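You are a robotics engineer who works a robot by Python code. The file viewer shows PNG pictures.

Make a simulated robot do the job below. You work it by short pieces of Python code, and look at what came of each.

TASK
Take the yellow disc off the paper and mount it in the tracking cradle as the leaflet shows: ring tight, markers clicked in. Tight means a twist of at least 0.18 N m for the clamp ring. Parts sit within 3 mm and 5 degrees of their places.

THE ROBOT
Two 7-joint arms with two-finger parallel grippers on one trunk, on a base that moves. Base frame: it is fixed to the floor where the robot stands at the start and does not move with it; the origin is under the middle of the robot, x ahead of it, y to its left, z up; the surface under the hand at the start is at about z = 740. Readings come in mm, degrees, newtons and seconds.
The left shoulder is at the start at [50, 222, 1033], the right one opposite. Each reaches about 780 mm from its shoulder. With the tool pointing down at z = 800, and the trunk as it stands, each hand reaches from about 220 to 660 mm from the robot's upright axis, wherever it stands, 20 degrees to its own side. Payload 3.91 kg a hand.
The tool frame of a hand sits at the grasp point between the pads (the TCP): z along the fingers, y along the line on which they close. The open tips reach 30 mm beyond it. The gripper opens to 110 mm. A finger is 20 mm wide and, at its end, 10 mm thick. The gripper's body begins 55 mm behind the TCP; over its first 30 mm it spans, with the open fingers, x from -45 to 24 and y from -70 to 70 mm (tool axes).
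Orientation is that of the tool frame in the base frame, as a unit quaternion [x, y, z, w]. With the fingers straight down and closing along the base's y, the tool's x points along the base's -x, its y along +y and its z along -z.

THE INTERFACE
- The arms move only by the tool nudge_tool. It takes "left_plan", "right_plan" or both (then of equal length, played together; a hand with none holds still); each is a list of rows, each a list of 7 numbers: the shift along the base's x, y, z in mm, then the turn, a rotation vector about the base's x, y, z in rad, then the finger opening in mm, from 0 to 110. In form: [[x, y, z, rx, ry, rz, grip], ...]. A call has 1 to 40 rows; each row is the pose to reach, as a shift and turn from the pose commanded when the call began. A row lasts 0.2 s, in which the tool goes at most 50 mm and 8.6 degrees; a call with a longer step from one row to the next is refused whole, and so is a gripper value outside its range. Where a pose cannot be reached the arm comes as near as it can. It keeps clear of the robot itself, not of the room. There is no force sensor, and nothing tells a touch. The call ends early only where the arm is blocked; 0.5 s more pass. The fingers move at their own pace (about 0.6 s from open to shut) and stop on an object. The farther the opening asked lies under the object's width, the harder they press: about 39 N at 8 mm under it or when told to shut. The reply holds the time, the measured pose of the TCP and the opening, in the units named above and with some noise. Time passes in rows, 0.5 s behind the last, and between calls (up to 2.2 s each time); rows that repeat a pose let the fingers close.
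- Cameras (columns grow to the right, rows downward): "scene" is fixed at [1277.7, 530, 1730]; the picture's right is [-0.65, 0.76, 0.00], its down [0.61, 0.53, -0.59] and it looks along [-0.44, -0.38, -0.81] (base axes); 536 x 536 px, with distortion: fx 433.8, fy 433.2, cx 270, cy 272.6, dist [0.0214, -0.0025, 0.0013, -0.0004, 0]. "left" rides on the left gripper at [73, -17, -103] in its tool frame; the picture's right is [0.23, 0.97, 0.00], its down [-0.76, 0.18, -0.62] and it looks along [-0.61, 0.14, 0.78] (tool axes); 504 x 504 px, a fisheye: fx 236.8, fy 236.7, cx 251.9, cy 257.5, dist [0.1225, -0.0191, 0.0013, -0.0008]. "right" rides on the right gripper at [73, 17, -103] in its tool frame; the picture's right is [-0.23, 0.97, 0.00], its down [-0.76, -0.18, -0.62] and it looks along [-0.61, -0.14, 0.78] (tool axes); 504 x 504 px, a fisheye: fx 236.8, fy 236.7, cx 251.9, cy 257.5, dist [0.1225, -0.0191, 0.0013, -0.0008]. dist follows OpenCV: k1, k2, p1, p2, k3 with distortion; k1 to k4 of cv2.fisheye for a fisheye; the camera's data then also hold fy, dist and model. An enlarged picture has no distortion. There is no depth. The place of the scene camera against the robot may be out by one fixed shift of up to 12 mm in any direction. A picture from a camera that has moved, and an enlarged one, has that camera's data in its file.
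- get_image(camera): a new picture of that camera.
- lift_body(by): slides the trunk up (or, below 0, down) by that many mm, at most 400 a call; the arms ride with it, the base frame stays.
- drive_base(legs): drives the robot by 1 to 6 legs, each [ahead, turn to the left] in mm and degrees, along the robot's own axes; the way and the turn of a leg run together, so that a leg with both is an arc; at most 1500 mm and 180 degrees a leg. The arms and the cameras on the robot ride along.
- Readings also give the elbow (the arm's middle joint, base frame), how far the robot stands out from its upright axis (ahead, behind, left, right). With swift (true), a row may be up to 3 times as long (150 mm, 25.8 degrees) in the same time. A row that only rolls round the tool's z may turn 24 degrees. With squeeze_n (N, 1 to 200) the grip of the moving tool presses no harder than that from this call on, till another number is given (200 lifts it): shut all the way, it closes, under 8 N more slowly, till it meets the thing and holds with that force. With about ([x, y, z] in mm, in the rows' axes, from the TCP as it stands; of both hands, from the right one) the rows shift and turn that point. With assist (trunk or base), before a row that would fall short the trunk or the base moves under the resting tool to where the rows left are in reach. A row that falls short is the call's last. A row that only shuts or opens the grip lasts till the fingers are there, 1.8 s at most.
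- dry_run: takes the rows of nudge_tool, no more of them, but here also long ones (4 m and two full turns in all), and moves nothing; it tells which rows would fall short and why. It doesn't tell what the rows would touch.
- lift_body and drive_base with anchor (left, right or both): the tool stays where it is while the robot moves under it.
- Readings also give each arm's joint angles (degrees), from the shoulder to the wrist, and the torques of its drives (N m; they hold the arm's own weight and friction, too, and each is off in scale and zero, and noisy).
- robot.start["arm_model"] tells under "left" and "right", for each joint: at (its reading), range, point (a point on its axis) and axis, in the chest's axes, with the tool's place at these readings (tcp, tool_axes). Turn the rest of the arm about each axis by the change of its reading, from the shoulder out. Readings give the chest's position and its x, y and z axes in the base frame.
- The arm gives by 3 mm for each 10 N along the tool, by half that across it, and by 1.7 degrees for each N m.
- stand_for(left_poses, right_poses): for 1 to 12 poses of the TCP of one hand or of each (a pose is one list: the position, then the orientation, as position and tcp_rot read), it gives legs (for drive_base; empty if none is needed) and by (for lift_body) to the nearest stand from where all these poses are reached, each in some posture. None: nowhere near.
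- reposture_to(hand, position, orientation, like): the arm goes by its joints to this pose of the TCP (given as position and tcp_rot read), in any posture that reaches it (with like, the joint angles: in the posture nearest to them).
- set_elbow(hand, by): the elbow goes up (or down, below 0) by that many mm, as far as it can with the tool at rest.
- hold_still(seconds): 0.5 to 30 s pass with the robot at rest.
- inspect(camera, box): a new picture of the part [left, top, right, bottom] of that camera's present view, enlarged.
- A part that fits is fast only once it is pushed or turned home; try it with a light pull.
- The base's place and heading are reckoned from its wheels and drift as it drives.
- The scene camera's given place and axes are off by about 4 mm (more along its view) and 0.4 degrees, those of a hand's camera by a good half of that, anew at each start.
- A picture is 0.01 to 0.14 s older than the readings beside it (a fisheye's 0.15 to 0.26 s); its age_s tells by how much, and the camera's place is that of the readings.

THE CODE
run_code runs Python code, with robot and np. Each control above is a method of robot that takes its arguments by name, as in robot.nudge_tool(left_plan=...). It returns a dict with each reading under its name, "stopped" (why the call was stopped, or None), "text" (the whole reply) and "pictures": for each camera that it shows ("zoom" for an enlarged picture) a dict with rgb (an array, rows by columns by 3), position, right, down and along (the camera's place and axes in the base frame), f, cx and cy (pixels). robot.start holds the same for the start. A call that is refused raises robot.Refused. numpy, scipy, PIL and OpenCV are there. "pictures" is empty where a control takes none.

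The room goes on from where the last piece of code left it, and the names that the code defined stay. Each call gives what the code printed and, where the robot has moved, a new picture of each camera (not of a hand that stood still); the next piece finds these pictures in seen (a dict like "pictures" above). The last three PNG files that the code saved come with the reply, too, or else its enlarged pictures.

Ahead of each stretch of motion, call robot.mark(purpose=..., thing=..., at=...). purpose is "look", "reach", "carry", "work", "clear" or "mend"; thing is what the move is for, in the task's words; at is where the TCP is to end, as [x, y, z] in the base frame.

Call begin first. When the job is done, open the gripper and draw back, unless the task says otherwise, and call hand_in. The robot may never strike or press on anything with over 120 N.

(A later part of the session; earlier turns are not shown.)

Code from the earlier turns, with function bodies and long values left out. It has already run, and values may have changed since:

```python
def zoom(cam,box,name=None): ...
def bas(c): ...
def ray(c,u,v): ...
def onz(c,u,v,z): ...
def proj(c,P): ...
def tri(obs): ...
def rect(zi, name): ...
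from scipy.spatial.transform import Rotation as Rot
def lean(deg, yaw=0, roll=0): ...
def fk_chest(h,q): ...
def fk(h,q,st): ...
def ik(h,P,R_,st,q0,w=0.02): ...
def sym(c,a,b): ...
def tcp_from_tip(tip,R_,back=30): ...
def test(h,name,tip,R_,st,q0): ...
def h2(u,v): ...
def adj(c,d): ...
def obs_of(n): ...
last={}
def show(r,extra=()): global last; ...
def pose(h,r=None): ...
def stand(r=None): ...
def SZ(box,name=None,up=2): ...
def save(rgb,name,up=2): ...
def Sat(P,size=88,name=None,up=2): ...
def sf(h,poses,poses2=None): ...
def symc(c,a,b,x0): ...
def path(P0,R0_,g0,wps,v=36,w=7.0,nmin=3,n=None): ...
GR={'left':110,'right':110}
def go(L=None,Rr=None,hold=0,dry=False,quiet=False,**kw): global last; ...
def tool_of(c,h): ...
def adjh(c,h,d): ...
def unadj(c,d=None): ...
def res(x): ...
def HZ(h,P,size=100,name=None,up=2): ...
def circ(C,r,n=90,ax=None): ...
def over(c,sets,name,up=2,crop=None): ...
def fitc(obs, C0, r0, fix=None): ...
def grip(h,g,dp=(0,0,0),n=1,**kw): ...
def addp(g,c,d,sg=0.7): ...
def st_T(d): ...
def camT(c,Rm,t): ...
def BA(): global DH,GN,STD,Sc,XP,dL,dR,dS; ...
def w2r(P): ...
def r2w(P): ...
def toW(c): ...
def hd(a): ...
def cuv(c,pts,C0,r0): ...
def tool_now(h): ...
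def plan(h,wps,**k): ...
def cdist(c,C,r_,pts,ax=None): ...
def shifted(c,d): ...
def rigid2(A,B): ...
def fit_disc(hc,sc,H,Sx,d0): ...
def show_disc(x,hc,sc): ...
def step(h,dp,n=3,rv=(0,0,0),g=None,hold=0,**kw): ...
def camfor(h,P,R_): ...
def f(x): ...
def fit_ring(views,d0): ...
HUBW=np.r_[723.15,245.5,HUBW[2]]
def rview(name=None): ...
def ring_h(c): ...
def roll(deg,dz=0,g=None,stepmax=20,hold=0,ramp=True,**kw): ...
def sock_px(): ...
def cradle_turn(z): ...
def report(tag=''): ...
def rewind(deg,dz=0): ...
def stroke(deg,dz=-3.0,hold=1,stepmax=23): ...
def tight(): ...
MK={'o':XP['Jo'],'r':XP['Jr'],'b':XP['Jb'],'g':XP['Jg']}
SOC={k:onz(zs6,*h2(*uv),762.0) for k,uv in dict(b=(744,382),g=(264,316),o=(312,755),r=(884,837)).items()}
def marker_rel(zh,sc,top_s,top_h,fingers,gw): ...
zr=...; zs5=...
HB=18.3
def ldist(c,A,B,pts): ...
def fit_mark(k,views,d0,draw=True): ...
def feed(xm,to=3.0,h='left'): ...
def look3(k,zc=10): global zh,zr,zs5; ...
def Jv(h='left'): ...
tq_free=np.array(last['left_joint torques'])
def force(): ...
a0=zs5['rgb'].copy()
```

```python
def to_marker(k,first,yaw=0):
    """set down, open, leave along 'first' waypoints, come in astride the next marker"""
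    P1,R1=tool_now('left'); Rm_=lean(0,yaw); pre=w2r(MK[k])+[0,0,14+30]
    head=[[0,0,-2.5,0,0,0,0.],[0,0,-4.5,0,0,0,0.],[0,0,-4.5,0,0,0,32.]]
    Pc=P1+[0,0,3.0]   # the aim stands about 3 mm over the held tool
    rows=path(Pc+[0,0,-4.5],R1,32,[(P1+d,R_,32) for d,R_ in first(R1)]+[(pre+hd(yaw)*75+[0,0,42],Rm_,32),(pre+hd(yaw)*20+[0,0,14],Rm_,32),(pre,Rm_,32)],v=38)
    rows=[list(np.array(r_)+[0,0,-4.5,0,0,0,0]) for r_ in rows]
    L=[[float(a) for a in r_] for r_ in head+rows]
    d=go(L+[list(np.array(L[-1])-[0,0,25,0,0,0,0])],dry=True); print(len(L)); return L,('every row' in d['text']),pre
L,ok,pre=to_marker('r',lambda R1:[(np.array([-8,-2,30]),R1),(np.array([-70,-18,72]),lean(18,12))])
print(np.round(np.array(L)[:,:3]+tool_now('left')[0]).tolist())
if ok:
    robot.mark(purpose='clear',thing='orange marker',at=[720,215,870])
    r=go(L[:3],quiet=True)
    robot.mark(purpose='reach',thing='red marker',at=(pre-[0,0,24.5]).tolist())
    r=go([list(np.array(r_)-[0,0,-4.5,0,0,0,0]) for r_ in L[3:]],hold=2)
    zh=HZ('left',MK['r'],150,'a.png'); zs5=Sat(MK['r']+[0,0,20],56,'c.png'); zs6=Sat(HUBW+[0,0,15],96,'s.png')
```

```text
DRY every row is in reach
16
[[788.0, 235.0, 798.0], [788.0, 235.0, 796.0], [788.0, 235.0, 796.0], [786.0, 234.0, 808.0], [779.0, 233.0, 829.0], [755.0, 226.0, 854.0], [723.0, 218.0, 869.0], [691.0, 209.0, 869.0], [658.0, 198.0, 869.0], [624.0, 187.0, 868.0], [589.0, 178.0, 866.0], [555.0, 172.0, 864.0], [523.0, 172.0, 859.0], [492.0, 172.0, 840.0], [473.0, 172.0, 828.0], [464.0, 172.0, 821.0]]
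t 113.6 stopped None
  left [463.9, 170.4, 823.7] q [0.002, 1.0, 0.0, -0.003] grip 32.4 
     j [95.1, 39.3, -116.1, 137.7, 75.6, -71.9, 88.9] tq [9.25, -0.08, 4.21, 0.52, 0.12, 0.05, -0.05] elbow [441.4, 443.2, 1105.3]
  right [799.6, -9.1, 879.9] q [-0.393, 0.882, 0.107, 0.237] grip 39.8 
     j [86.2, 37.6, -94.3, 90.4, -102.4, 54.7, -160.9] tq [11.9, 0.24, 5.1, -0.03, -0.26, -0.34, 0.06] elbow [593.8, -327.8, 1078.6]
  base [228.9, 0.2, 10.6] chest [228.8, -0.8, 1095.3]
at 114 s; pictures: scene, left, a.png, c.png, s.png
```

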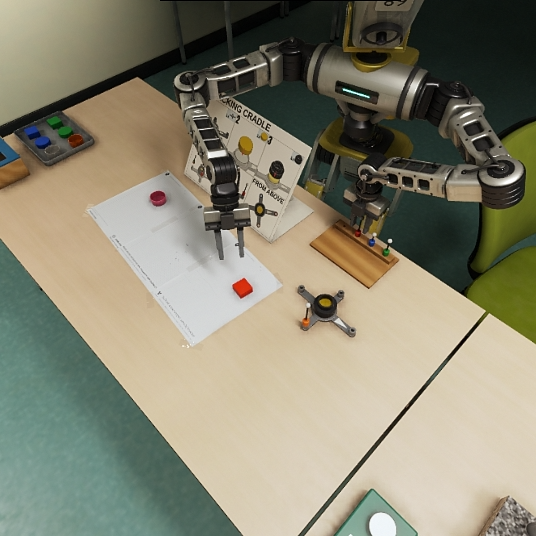

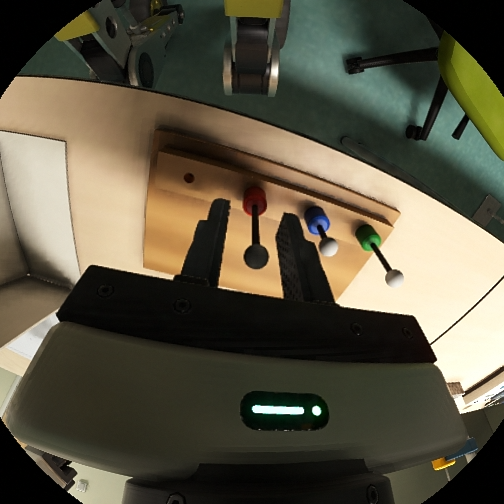

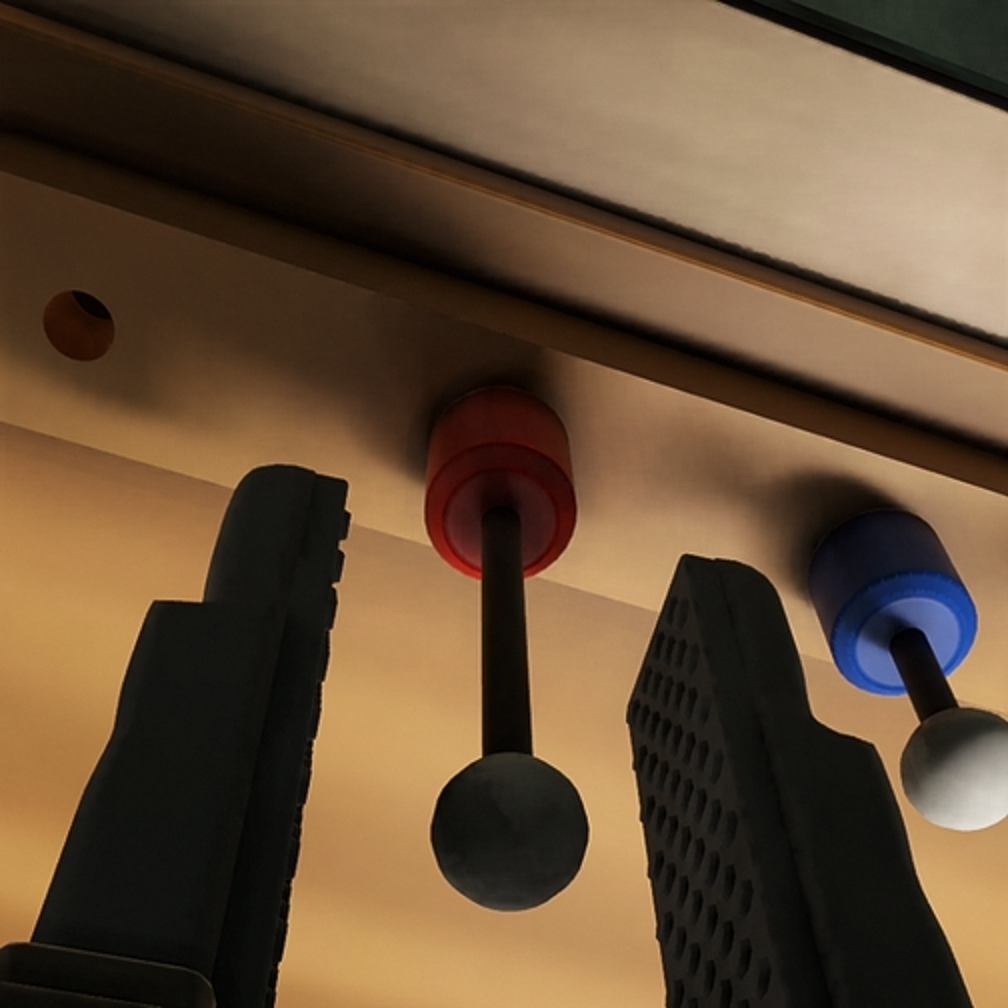

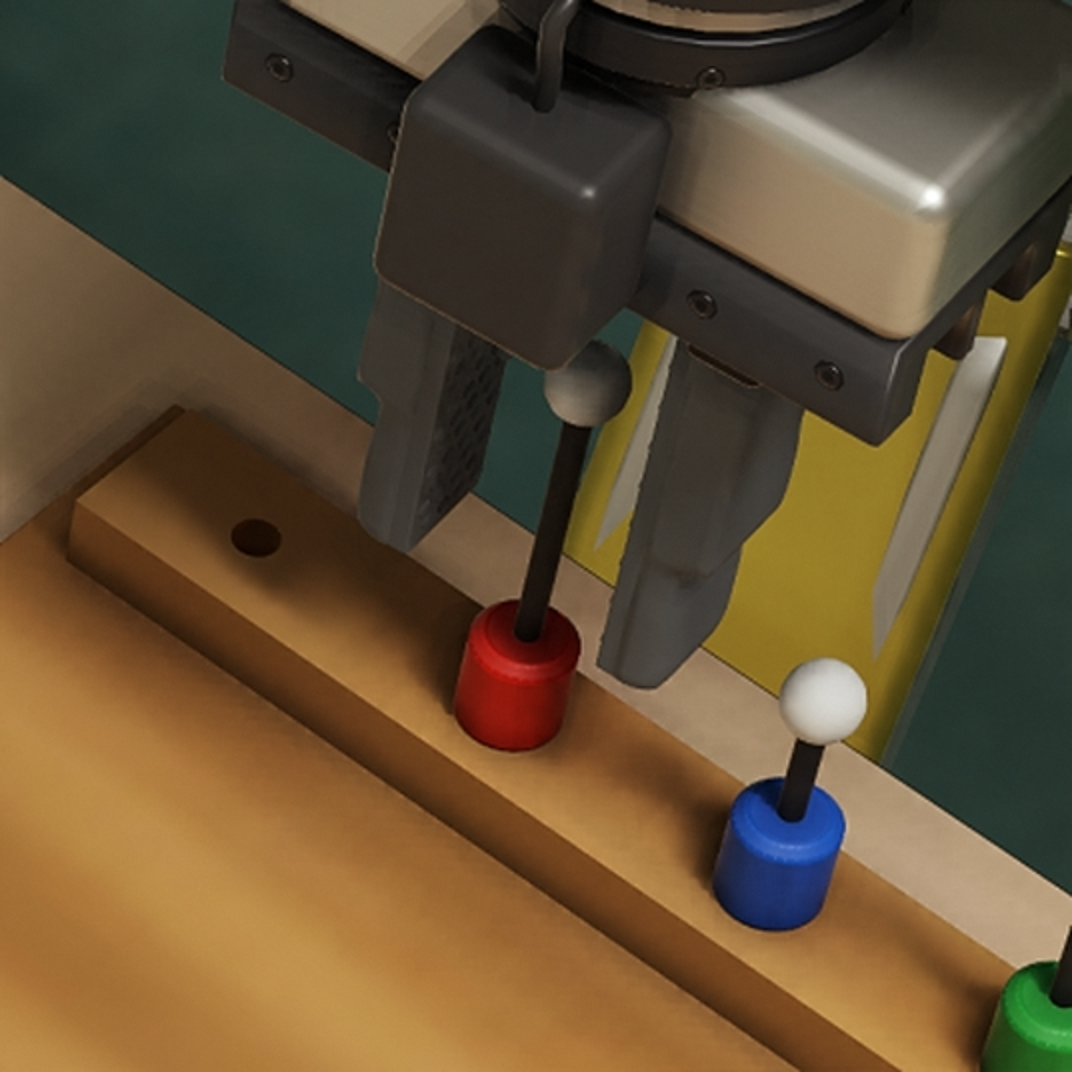

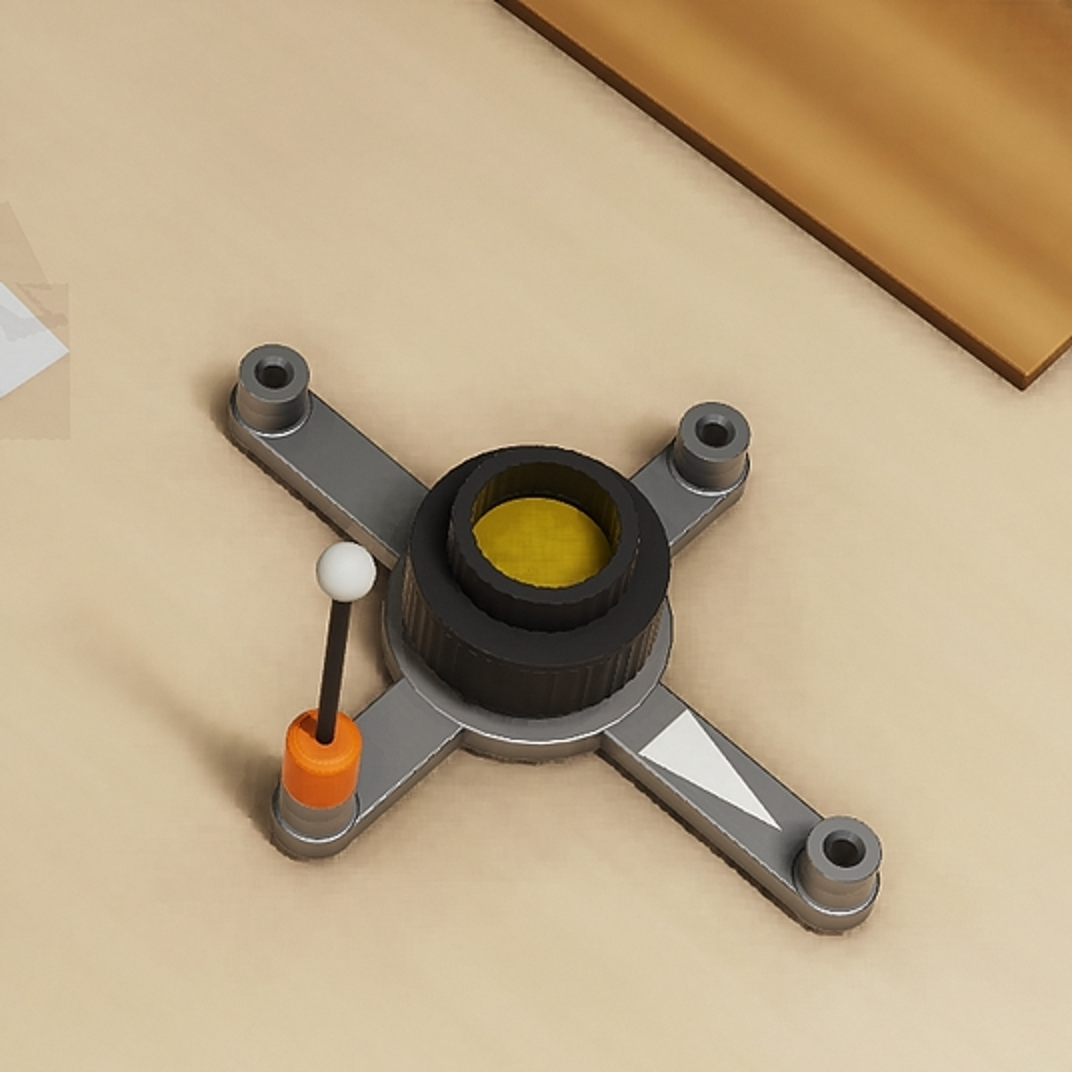

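```python
SOC.update({k:onz(zs6,*h2(*uv),762.0) for k,uv in dict(b=(714,432),g=(274,372),r=(844,850)).items()}); print(SOC)
rel=marker_rel(zh,zs5,(528,633),(501,522),[((-1,-1),(408,552)),((-1,1),(597,664))],32.1)
def pick(rel,depth=12.0):
    P1,R1=tool_now('left')
    go(path(P1,R1,GR['left'],[(P1+rel+[0,0,-depth],R1,26)],v=11),quiet=True)
    return grip('left',0,n=2)
def carry(k,via,yaw=0,depth=12.0,name=''):
    P1,R1=tool_now('left'); RH=Rot.from_euler('z',yaw,degrees=True)*R1
    PH=w2r(SOC[k])+[0,0,16+HB-depth+30]+CORR
    robot.mark(purpose='carry',thing=name,at=(PH-[0,0,16]).tolist())
    Rm_=Rot.from_euler('z',yaw/2,degrees=True)*R1
    L=path(P1,R1,0,[(P1+[0,0,22],R1,0),(P1+[45,2,46],R1,0),(np.array(via,float),Rm_,0),(PH+[-5,0,20],RH,0),(PH,RH,0)],v=32)
    d=go(L,dry=True); print(len(L),PH)
    if 'every row' in d['text']:
        go(L,hold=3); global zh,zs5,zr
        zh=HZ('left',SOC[k]+[0,0,28],120,'a.png'); zs5=Sat(SOC[k]+[0,0,32],48,'s.png'); zr=HZ('right',SOC[k]+[0,0,20],56,'c.png')
CORR=np.array([1.0,0,0])
if np.hypot(*rel[:2])<4 and -19<rel[2]<-9:
    r=pick(rel)
    if 14<r['left_grip_width']<17: carry('r',[630,275,852],yaw=12,name='red marker')
```

```text
{'b': array([660.01, 252.85, 762.  ]), 'g': array([714.94, 162.13, 762.  ]), 'o': array([794.3 , 238.16, 762.  ]), 'r': array([733.4 , 340.54, 762.  ])}
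J [461.82 172.34 780.  ] hand shift [0.61 1.46 2.33] res [-1.26  0.32 -0.82  0.18 -0.94 -0.6 ] J from tip [ -1.63   0.15 -15.65]
t 116.0 stopped None
  left [463.1, 171.1, 795.4] q [0.001, 1.0, 0.001, -0.003] grip 15.5 
     j [90.9, 38.4, -118.7, 135.6, 69.9, -70.3, 89.7] tq [8.78, -0.55, 4.03, 1.17, 0.04, 0.06, 0.0] elbow [446.7, 441.8, 1090.5]
  right [799.6, -9.1, 880.1] q [-0.393, 0.882, 0.107, 0.237] grip 39.8 
     j [86.3, 37.6, -94.3, 90.4, -102.4, 54.7, -160.9] tq [11.47, 0.43, 5.07, -0.27, -0.28, -0.36, 0.05] elbow [593.8, -327.8, 1078.6]
  base [228.9, 0.2, 10.6] chest [228.8, -0.8, 1095.3]
DRY every row is in reach
15 [737.02 339.5  814.3 ]
t 119.7 stopped None
  left [735.9, 339.5, 813.0] q [-0.104, 0.995, 0.003, 0.0] grip 15.5 
     j [90.2, 31.5, -109.9, 63.2, 99.1, -72.6, 31.6] tq [14.4, -0.54, 4.84, -1.03, 0.02, 0.01, 0.02] elbow [469.2, 412.7, 1087.7]
  right [799.6, -9.0, 880.3] q [-0.393, 0.882, 0.107, 0.237] grip 39.8 
     j [86.5, 37.7, -94.2, 90.5, -102.2, 54.9, -160.9] tq [11.39, 0.82, 4.95, -0.27, -0.24, -0.39, 0.07] elbow [591.9, -329.2, 1080.3]
  base [228.9, 0.2, 10.6] chest [228.5, -2.0, 1092.6]
at 120 s; pictures: scene, left, a.png, s.png, c.png
```

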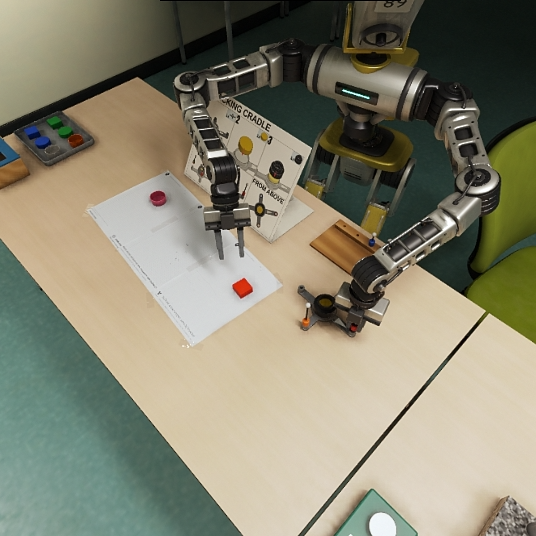

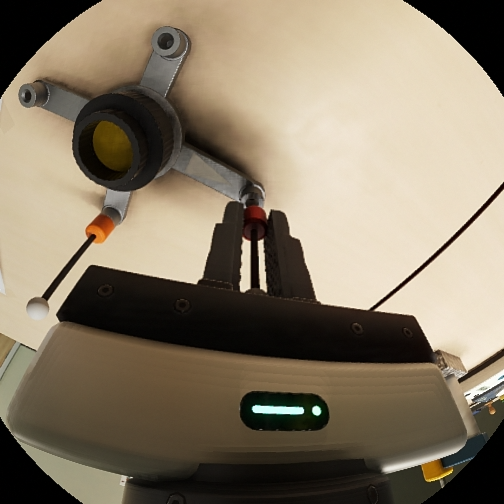

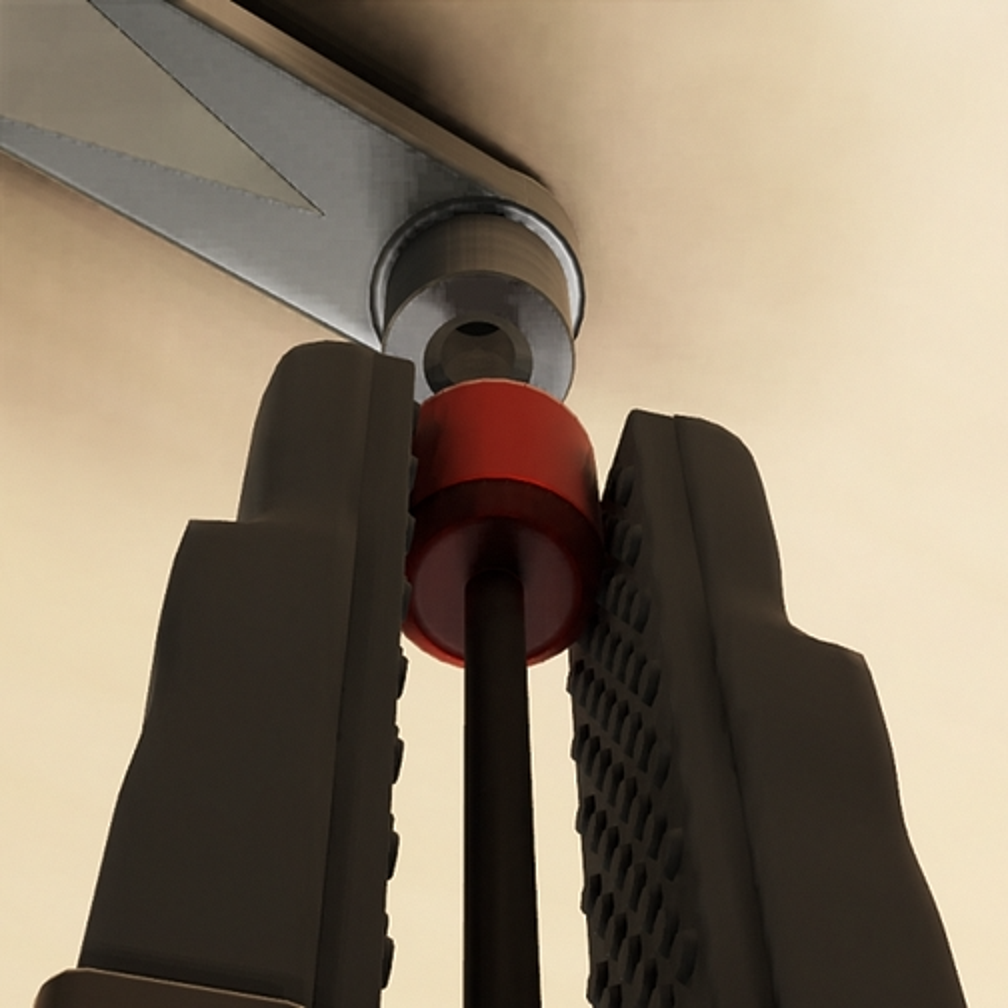

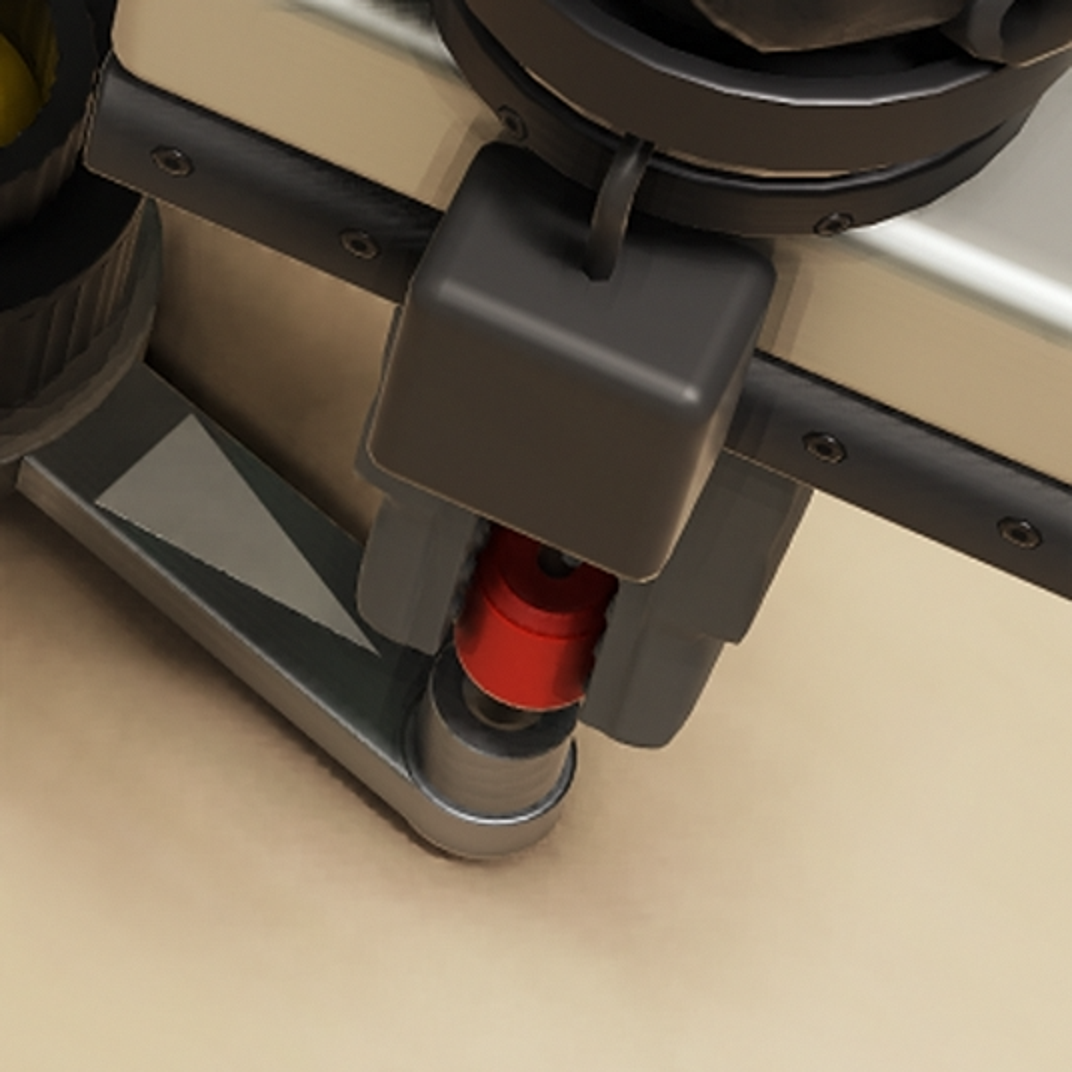

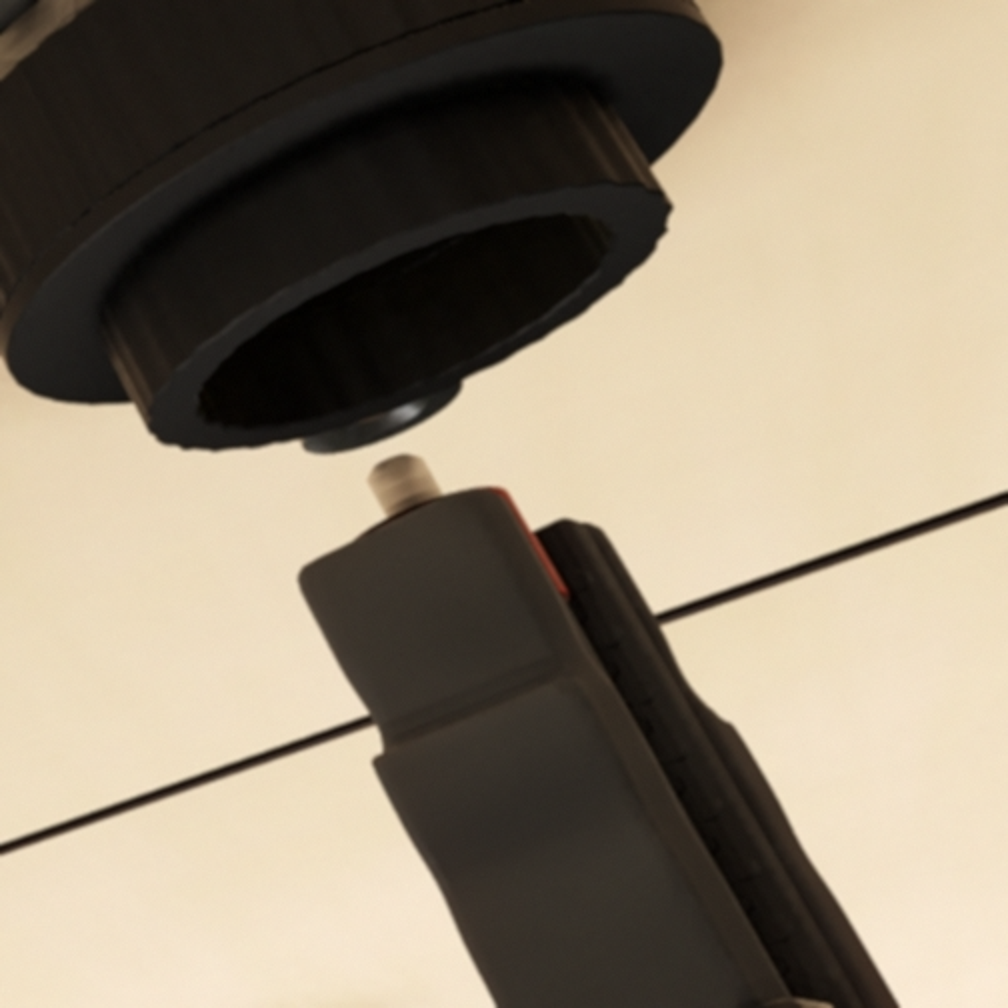

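```python
V=[(zs5,dict(st=[(430,690),(500,757),(560,738),(450,733)],bb=[(455,645),(530,710),(480,692),(575,700)])),
   (zh,dict(st=[(383,350),(478,272),(574,365),(420,291),(540,295)],ch=[(424,362),(478,312),(531,365)],bb=[(500,379),(440,392),(560,403),(595,460)],J=(495,590),ax=[(496,700),(502,1000)])),
   (zr,dict(st=[(303,443),(380,441),(461,388),(330,452)],ax=[(399,474),(410,497)]))]
xm=fit_mark('r',V,[0,1,15])
```

```text
socket [733.7 340.2] body bottom from socket [ 1.45  1.89 15.17] peg tip [1.55 1.98 6.17] tilt [-0.66 -0.53] shifts [ 1.03  2.28 -3.35  0.79  1.39  0.13] rms 0.61
at 120 s; pictures: s.png, a.png, c.png
```

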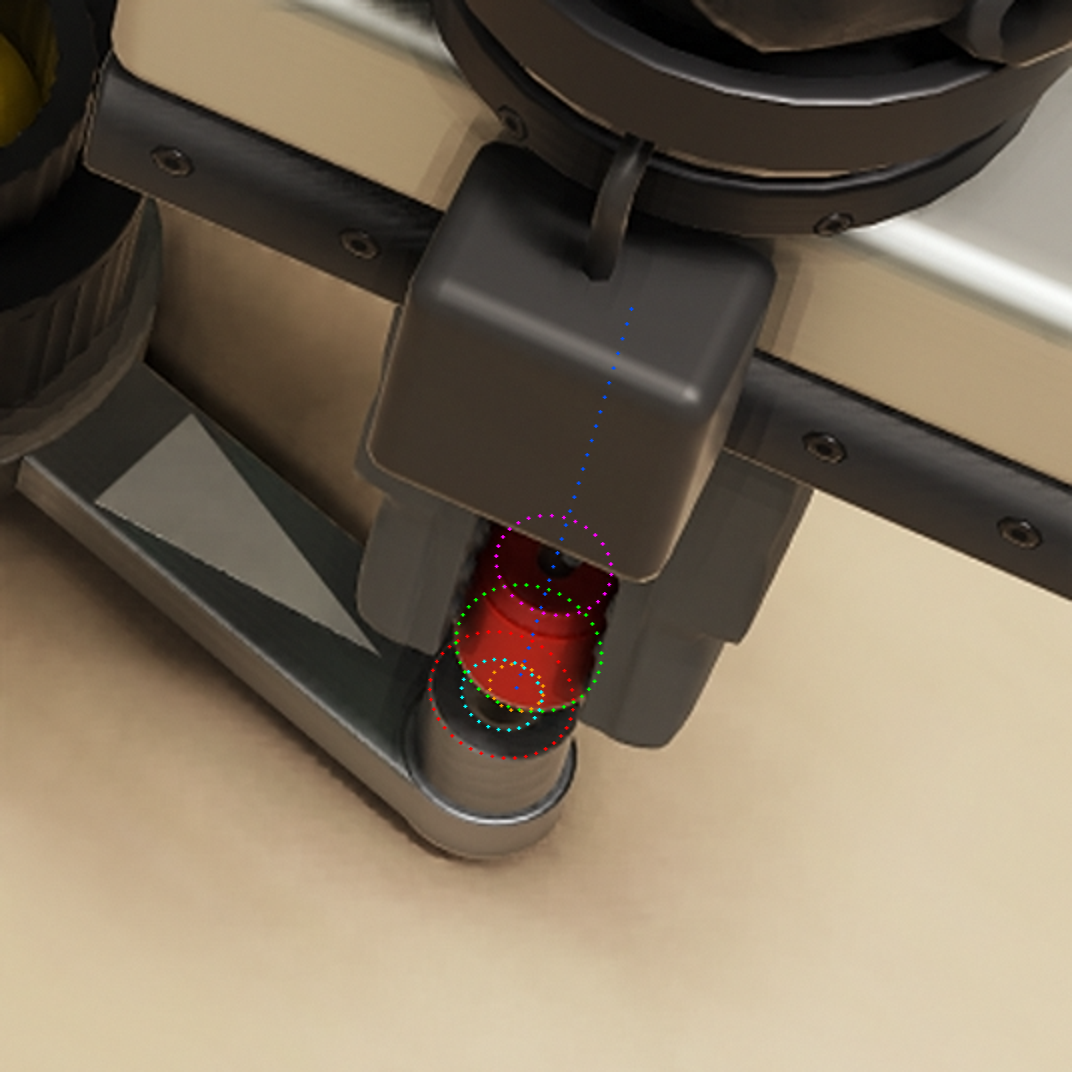

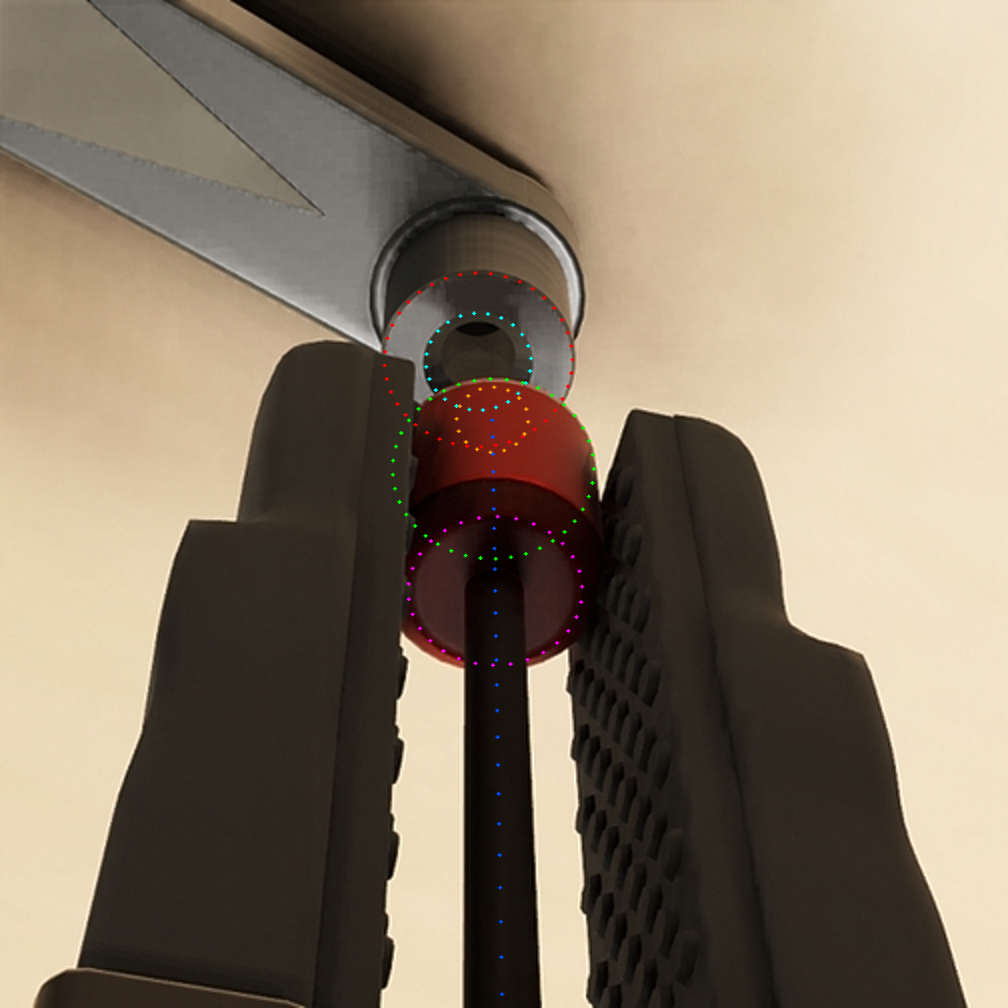

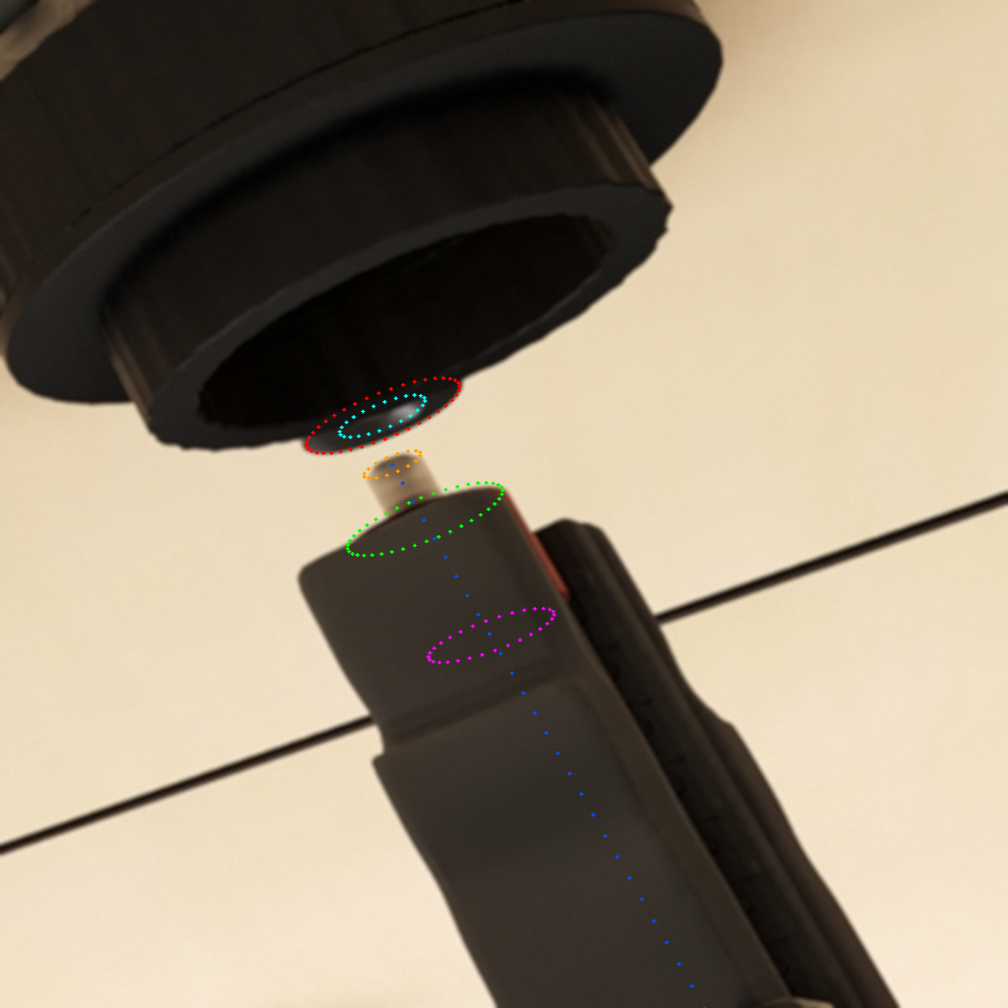

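```python
def seat(k,xm,name):
    global tq_free
    tq_free=np.array(last['left_joint torques'])
    r=feed(xm,3.0); F=force(); print('feed',F)
    if abs(F[0])<3.5:
        robot.mark(purpose='work',thing=name,at=(np.array(r['left_position'])-[0,0,3]).tolist())
        r=step('left',(0,0,-10),n=5,hold=2); print('press',force())
    look3(k)
seat('r',xm,'red marker')
```

```text
t 121.8 stopped None
  left [735.5, 338.5, 801.4] q [-0.105, 0.994, 0.001, -0.001] grip 15.5 
     j [88.8, 31.4, -109.9, 63.0, 98.7, -71.5, 31.8] tq [13.44, -0.43, 4.47, -0.39, 0.48, -0.27, 0.0] elbow [468.1, 410.9, 1079.8]
  right [799.7, -9.0, 880.1] q [-0.393, 0.882, 0.107, 0.237] grip 39.8 
     j [86.5, 37.7, -94.2, 90.5, -102.2, 54.9, -160.9] tq [11.7, 0.29, 5.16, -0.09, -0.25, -0.39, 0.07] elbow [591.9, -329.2, 1080.3]
  base [229.0, 0.2, 10.6] chest [228.7, -1.9, 1092.6]
feed (np.float64(-1.8869742752614809), array([-0.96,  0.11, -0.37,  0.64,  0.46, -0.28, -0.02]))
t 123.3 stopped None
  left [735.7, 339.6, 797.0] q [-0.106, 0.994, 0.001, -0.002] grip 15.5 
     j [88.1, 31.0, -109.6, 62.1, 98.6, -71.3, 31.4] tq [8.38, -1.45, 2.03, 0.3, 0.34, 0.35, 0.02] elbow [470.5, 412.1, 1077.5]
  right [799.3, -8.8, 879.9] q [-0.394, 0.882, 0.107, 0.236] grip 39.8 
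     j [86.5, 37.7, -94.2, 90.5, -102.2, 54.9, -160.9] tq [11.39, 0.33, 5.27, -0.3, -0.25, -0.37, 0.08] elbow [591.9, -329.2, 1080.3]
  base [228.9, 0.2, 10.6] chest [228.0, -0.8, 1093.7]
press (np.float64(-11.818897611132241), array([-6.02, -0.91, -2.81,  1.33,  0.32,  0.34,  0.  ]))
at 123 s; pictures: scene, left, a.png, s.png, c.png
```

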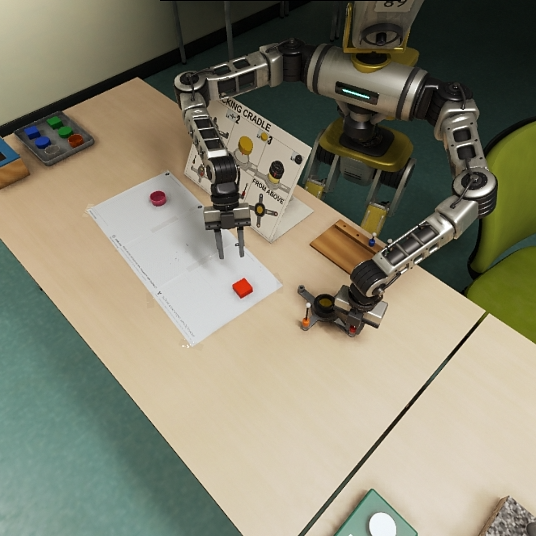

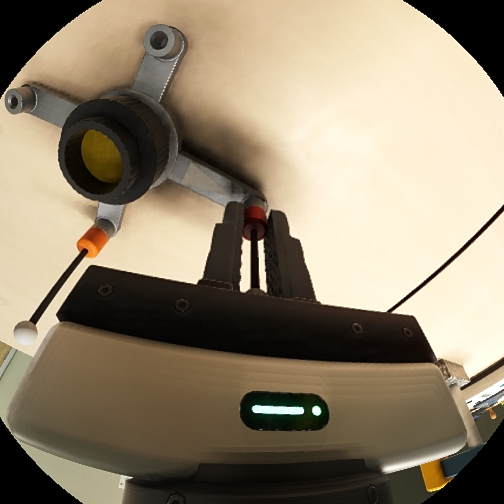

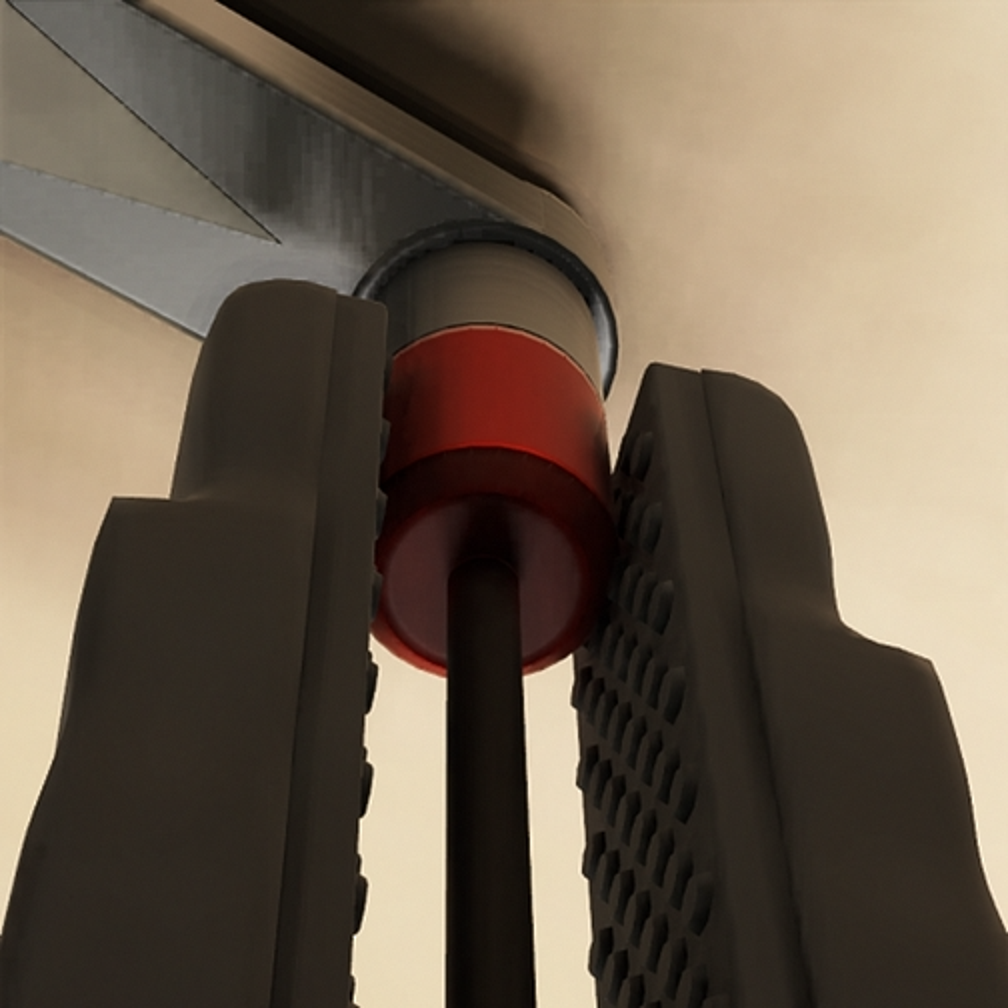

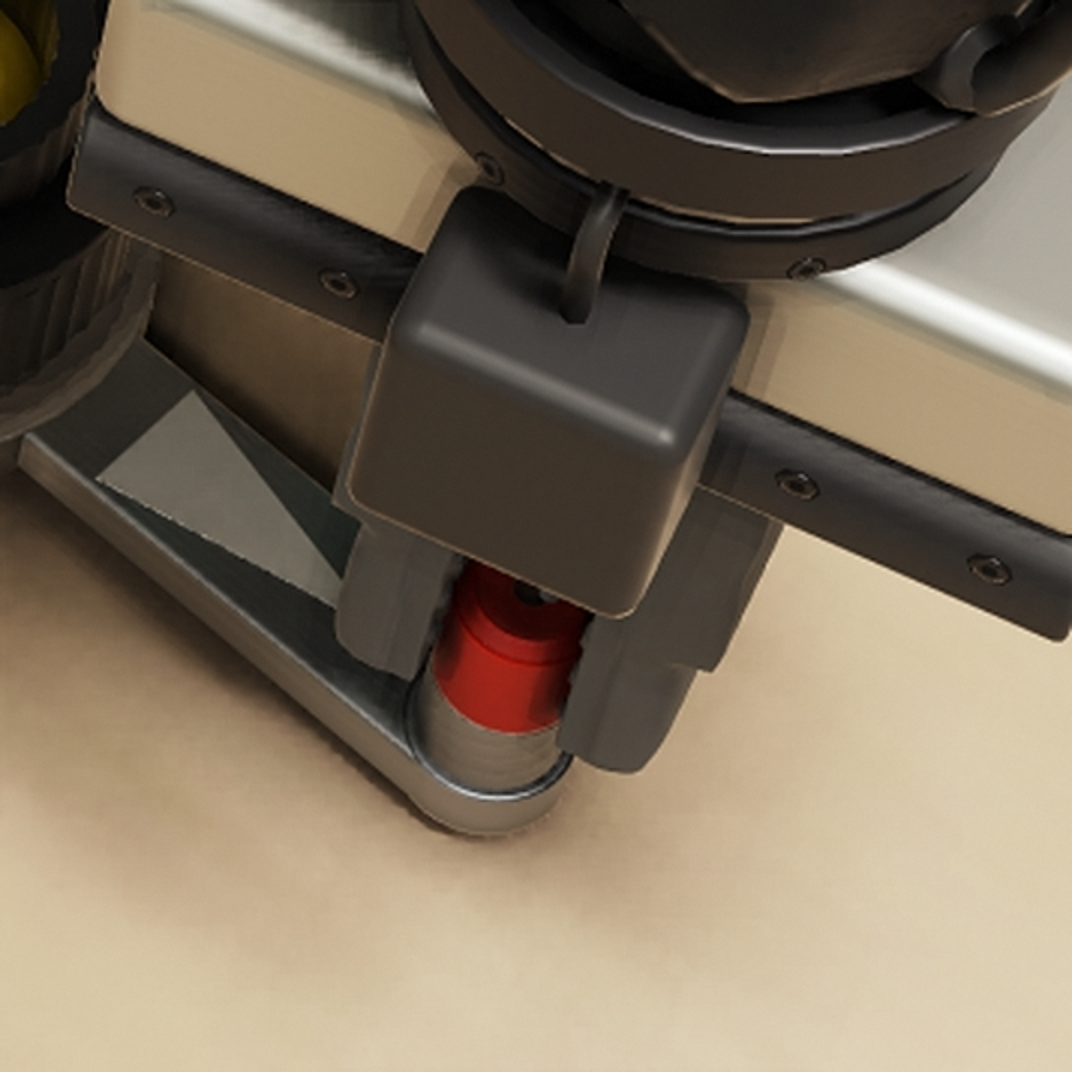

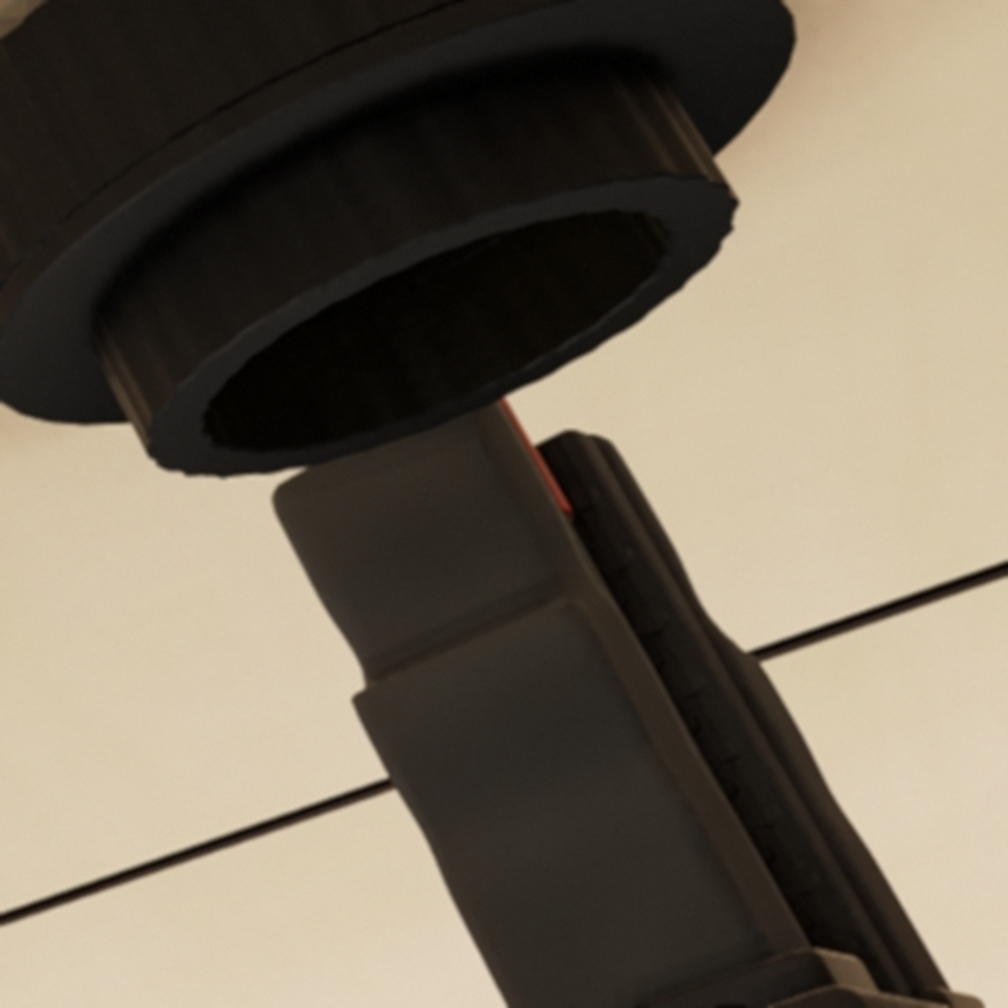

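```python
def pull(k,up=12.3):
    a0=zs5['rgb'].copy(); b0=zh['rgb'].copy()
    r=step('left',(0,0,up),n=5,hold=3); print('pull',force()); look3(k)
    save(np.hstack([a0[250:450,180:330],zs5['rgb'][250:450,180:330]]),'s.png',3)
pull('r')
```

```text
t 125.1 stopped None
  left [735.2, 338.4, 800.8] q [-0.104, 0.995, 0.003, -0.003] grip 15.5 
     j [88.6, 31.3, -109.5, 62.9, 98.2, -72.0, 31.8] tq [17.41, 0.37, 5.95, -1.49, -0.14, 0.06, 0.05] elbow [468.8, 408.5, 1079.1]
  right [801.0, -9.2, 878.9] q [-0.393, 0.882, 0.106, 0.237] grip 39.8 
     j [86.6, 37.7, -94.2, 90.5, -102.2, 55.0, -160.9] tq [11.16, 0.27, 5.1, -0.3, -0.27, -0.39, 0.1] elbow [591.9, -329.2, 1080.3]
  base [228.9, 0.2, 10.6] chest [229.5, -0.6, 1093.7]
pull (np.float64(5.660221594139454), array([ 3.01,  0.91,  1.11, -0.46, -0.16,  0.05,  0.03]))
at 125 s; pictures: scene, left, a.png, c.png, s.png
```

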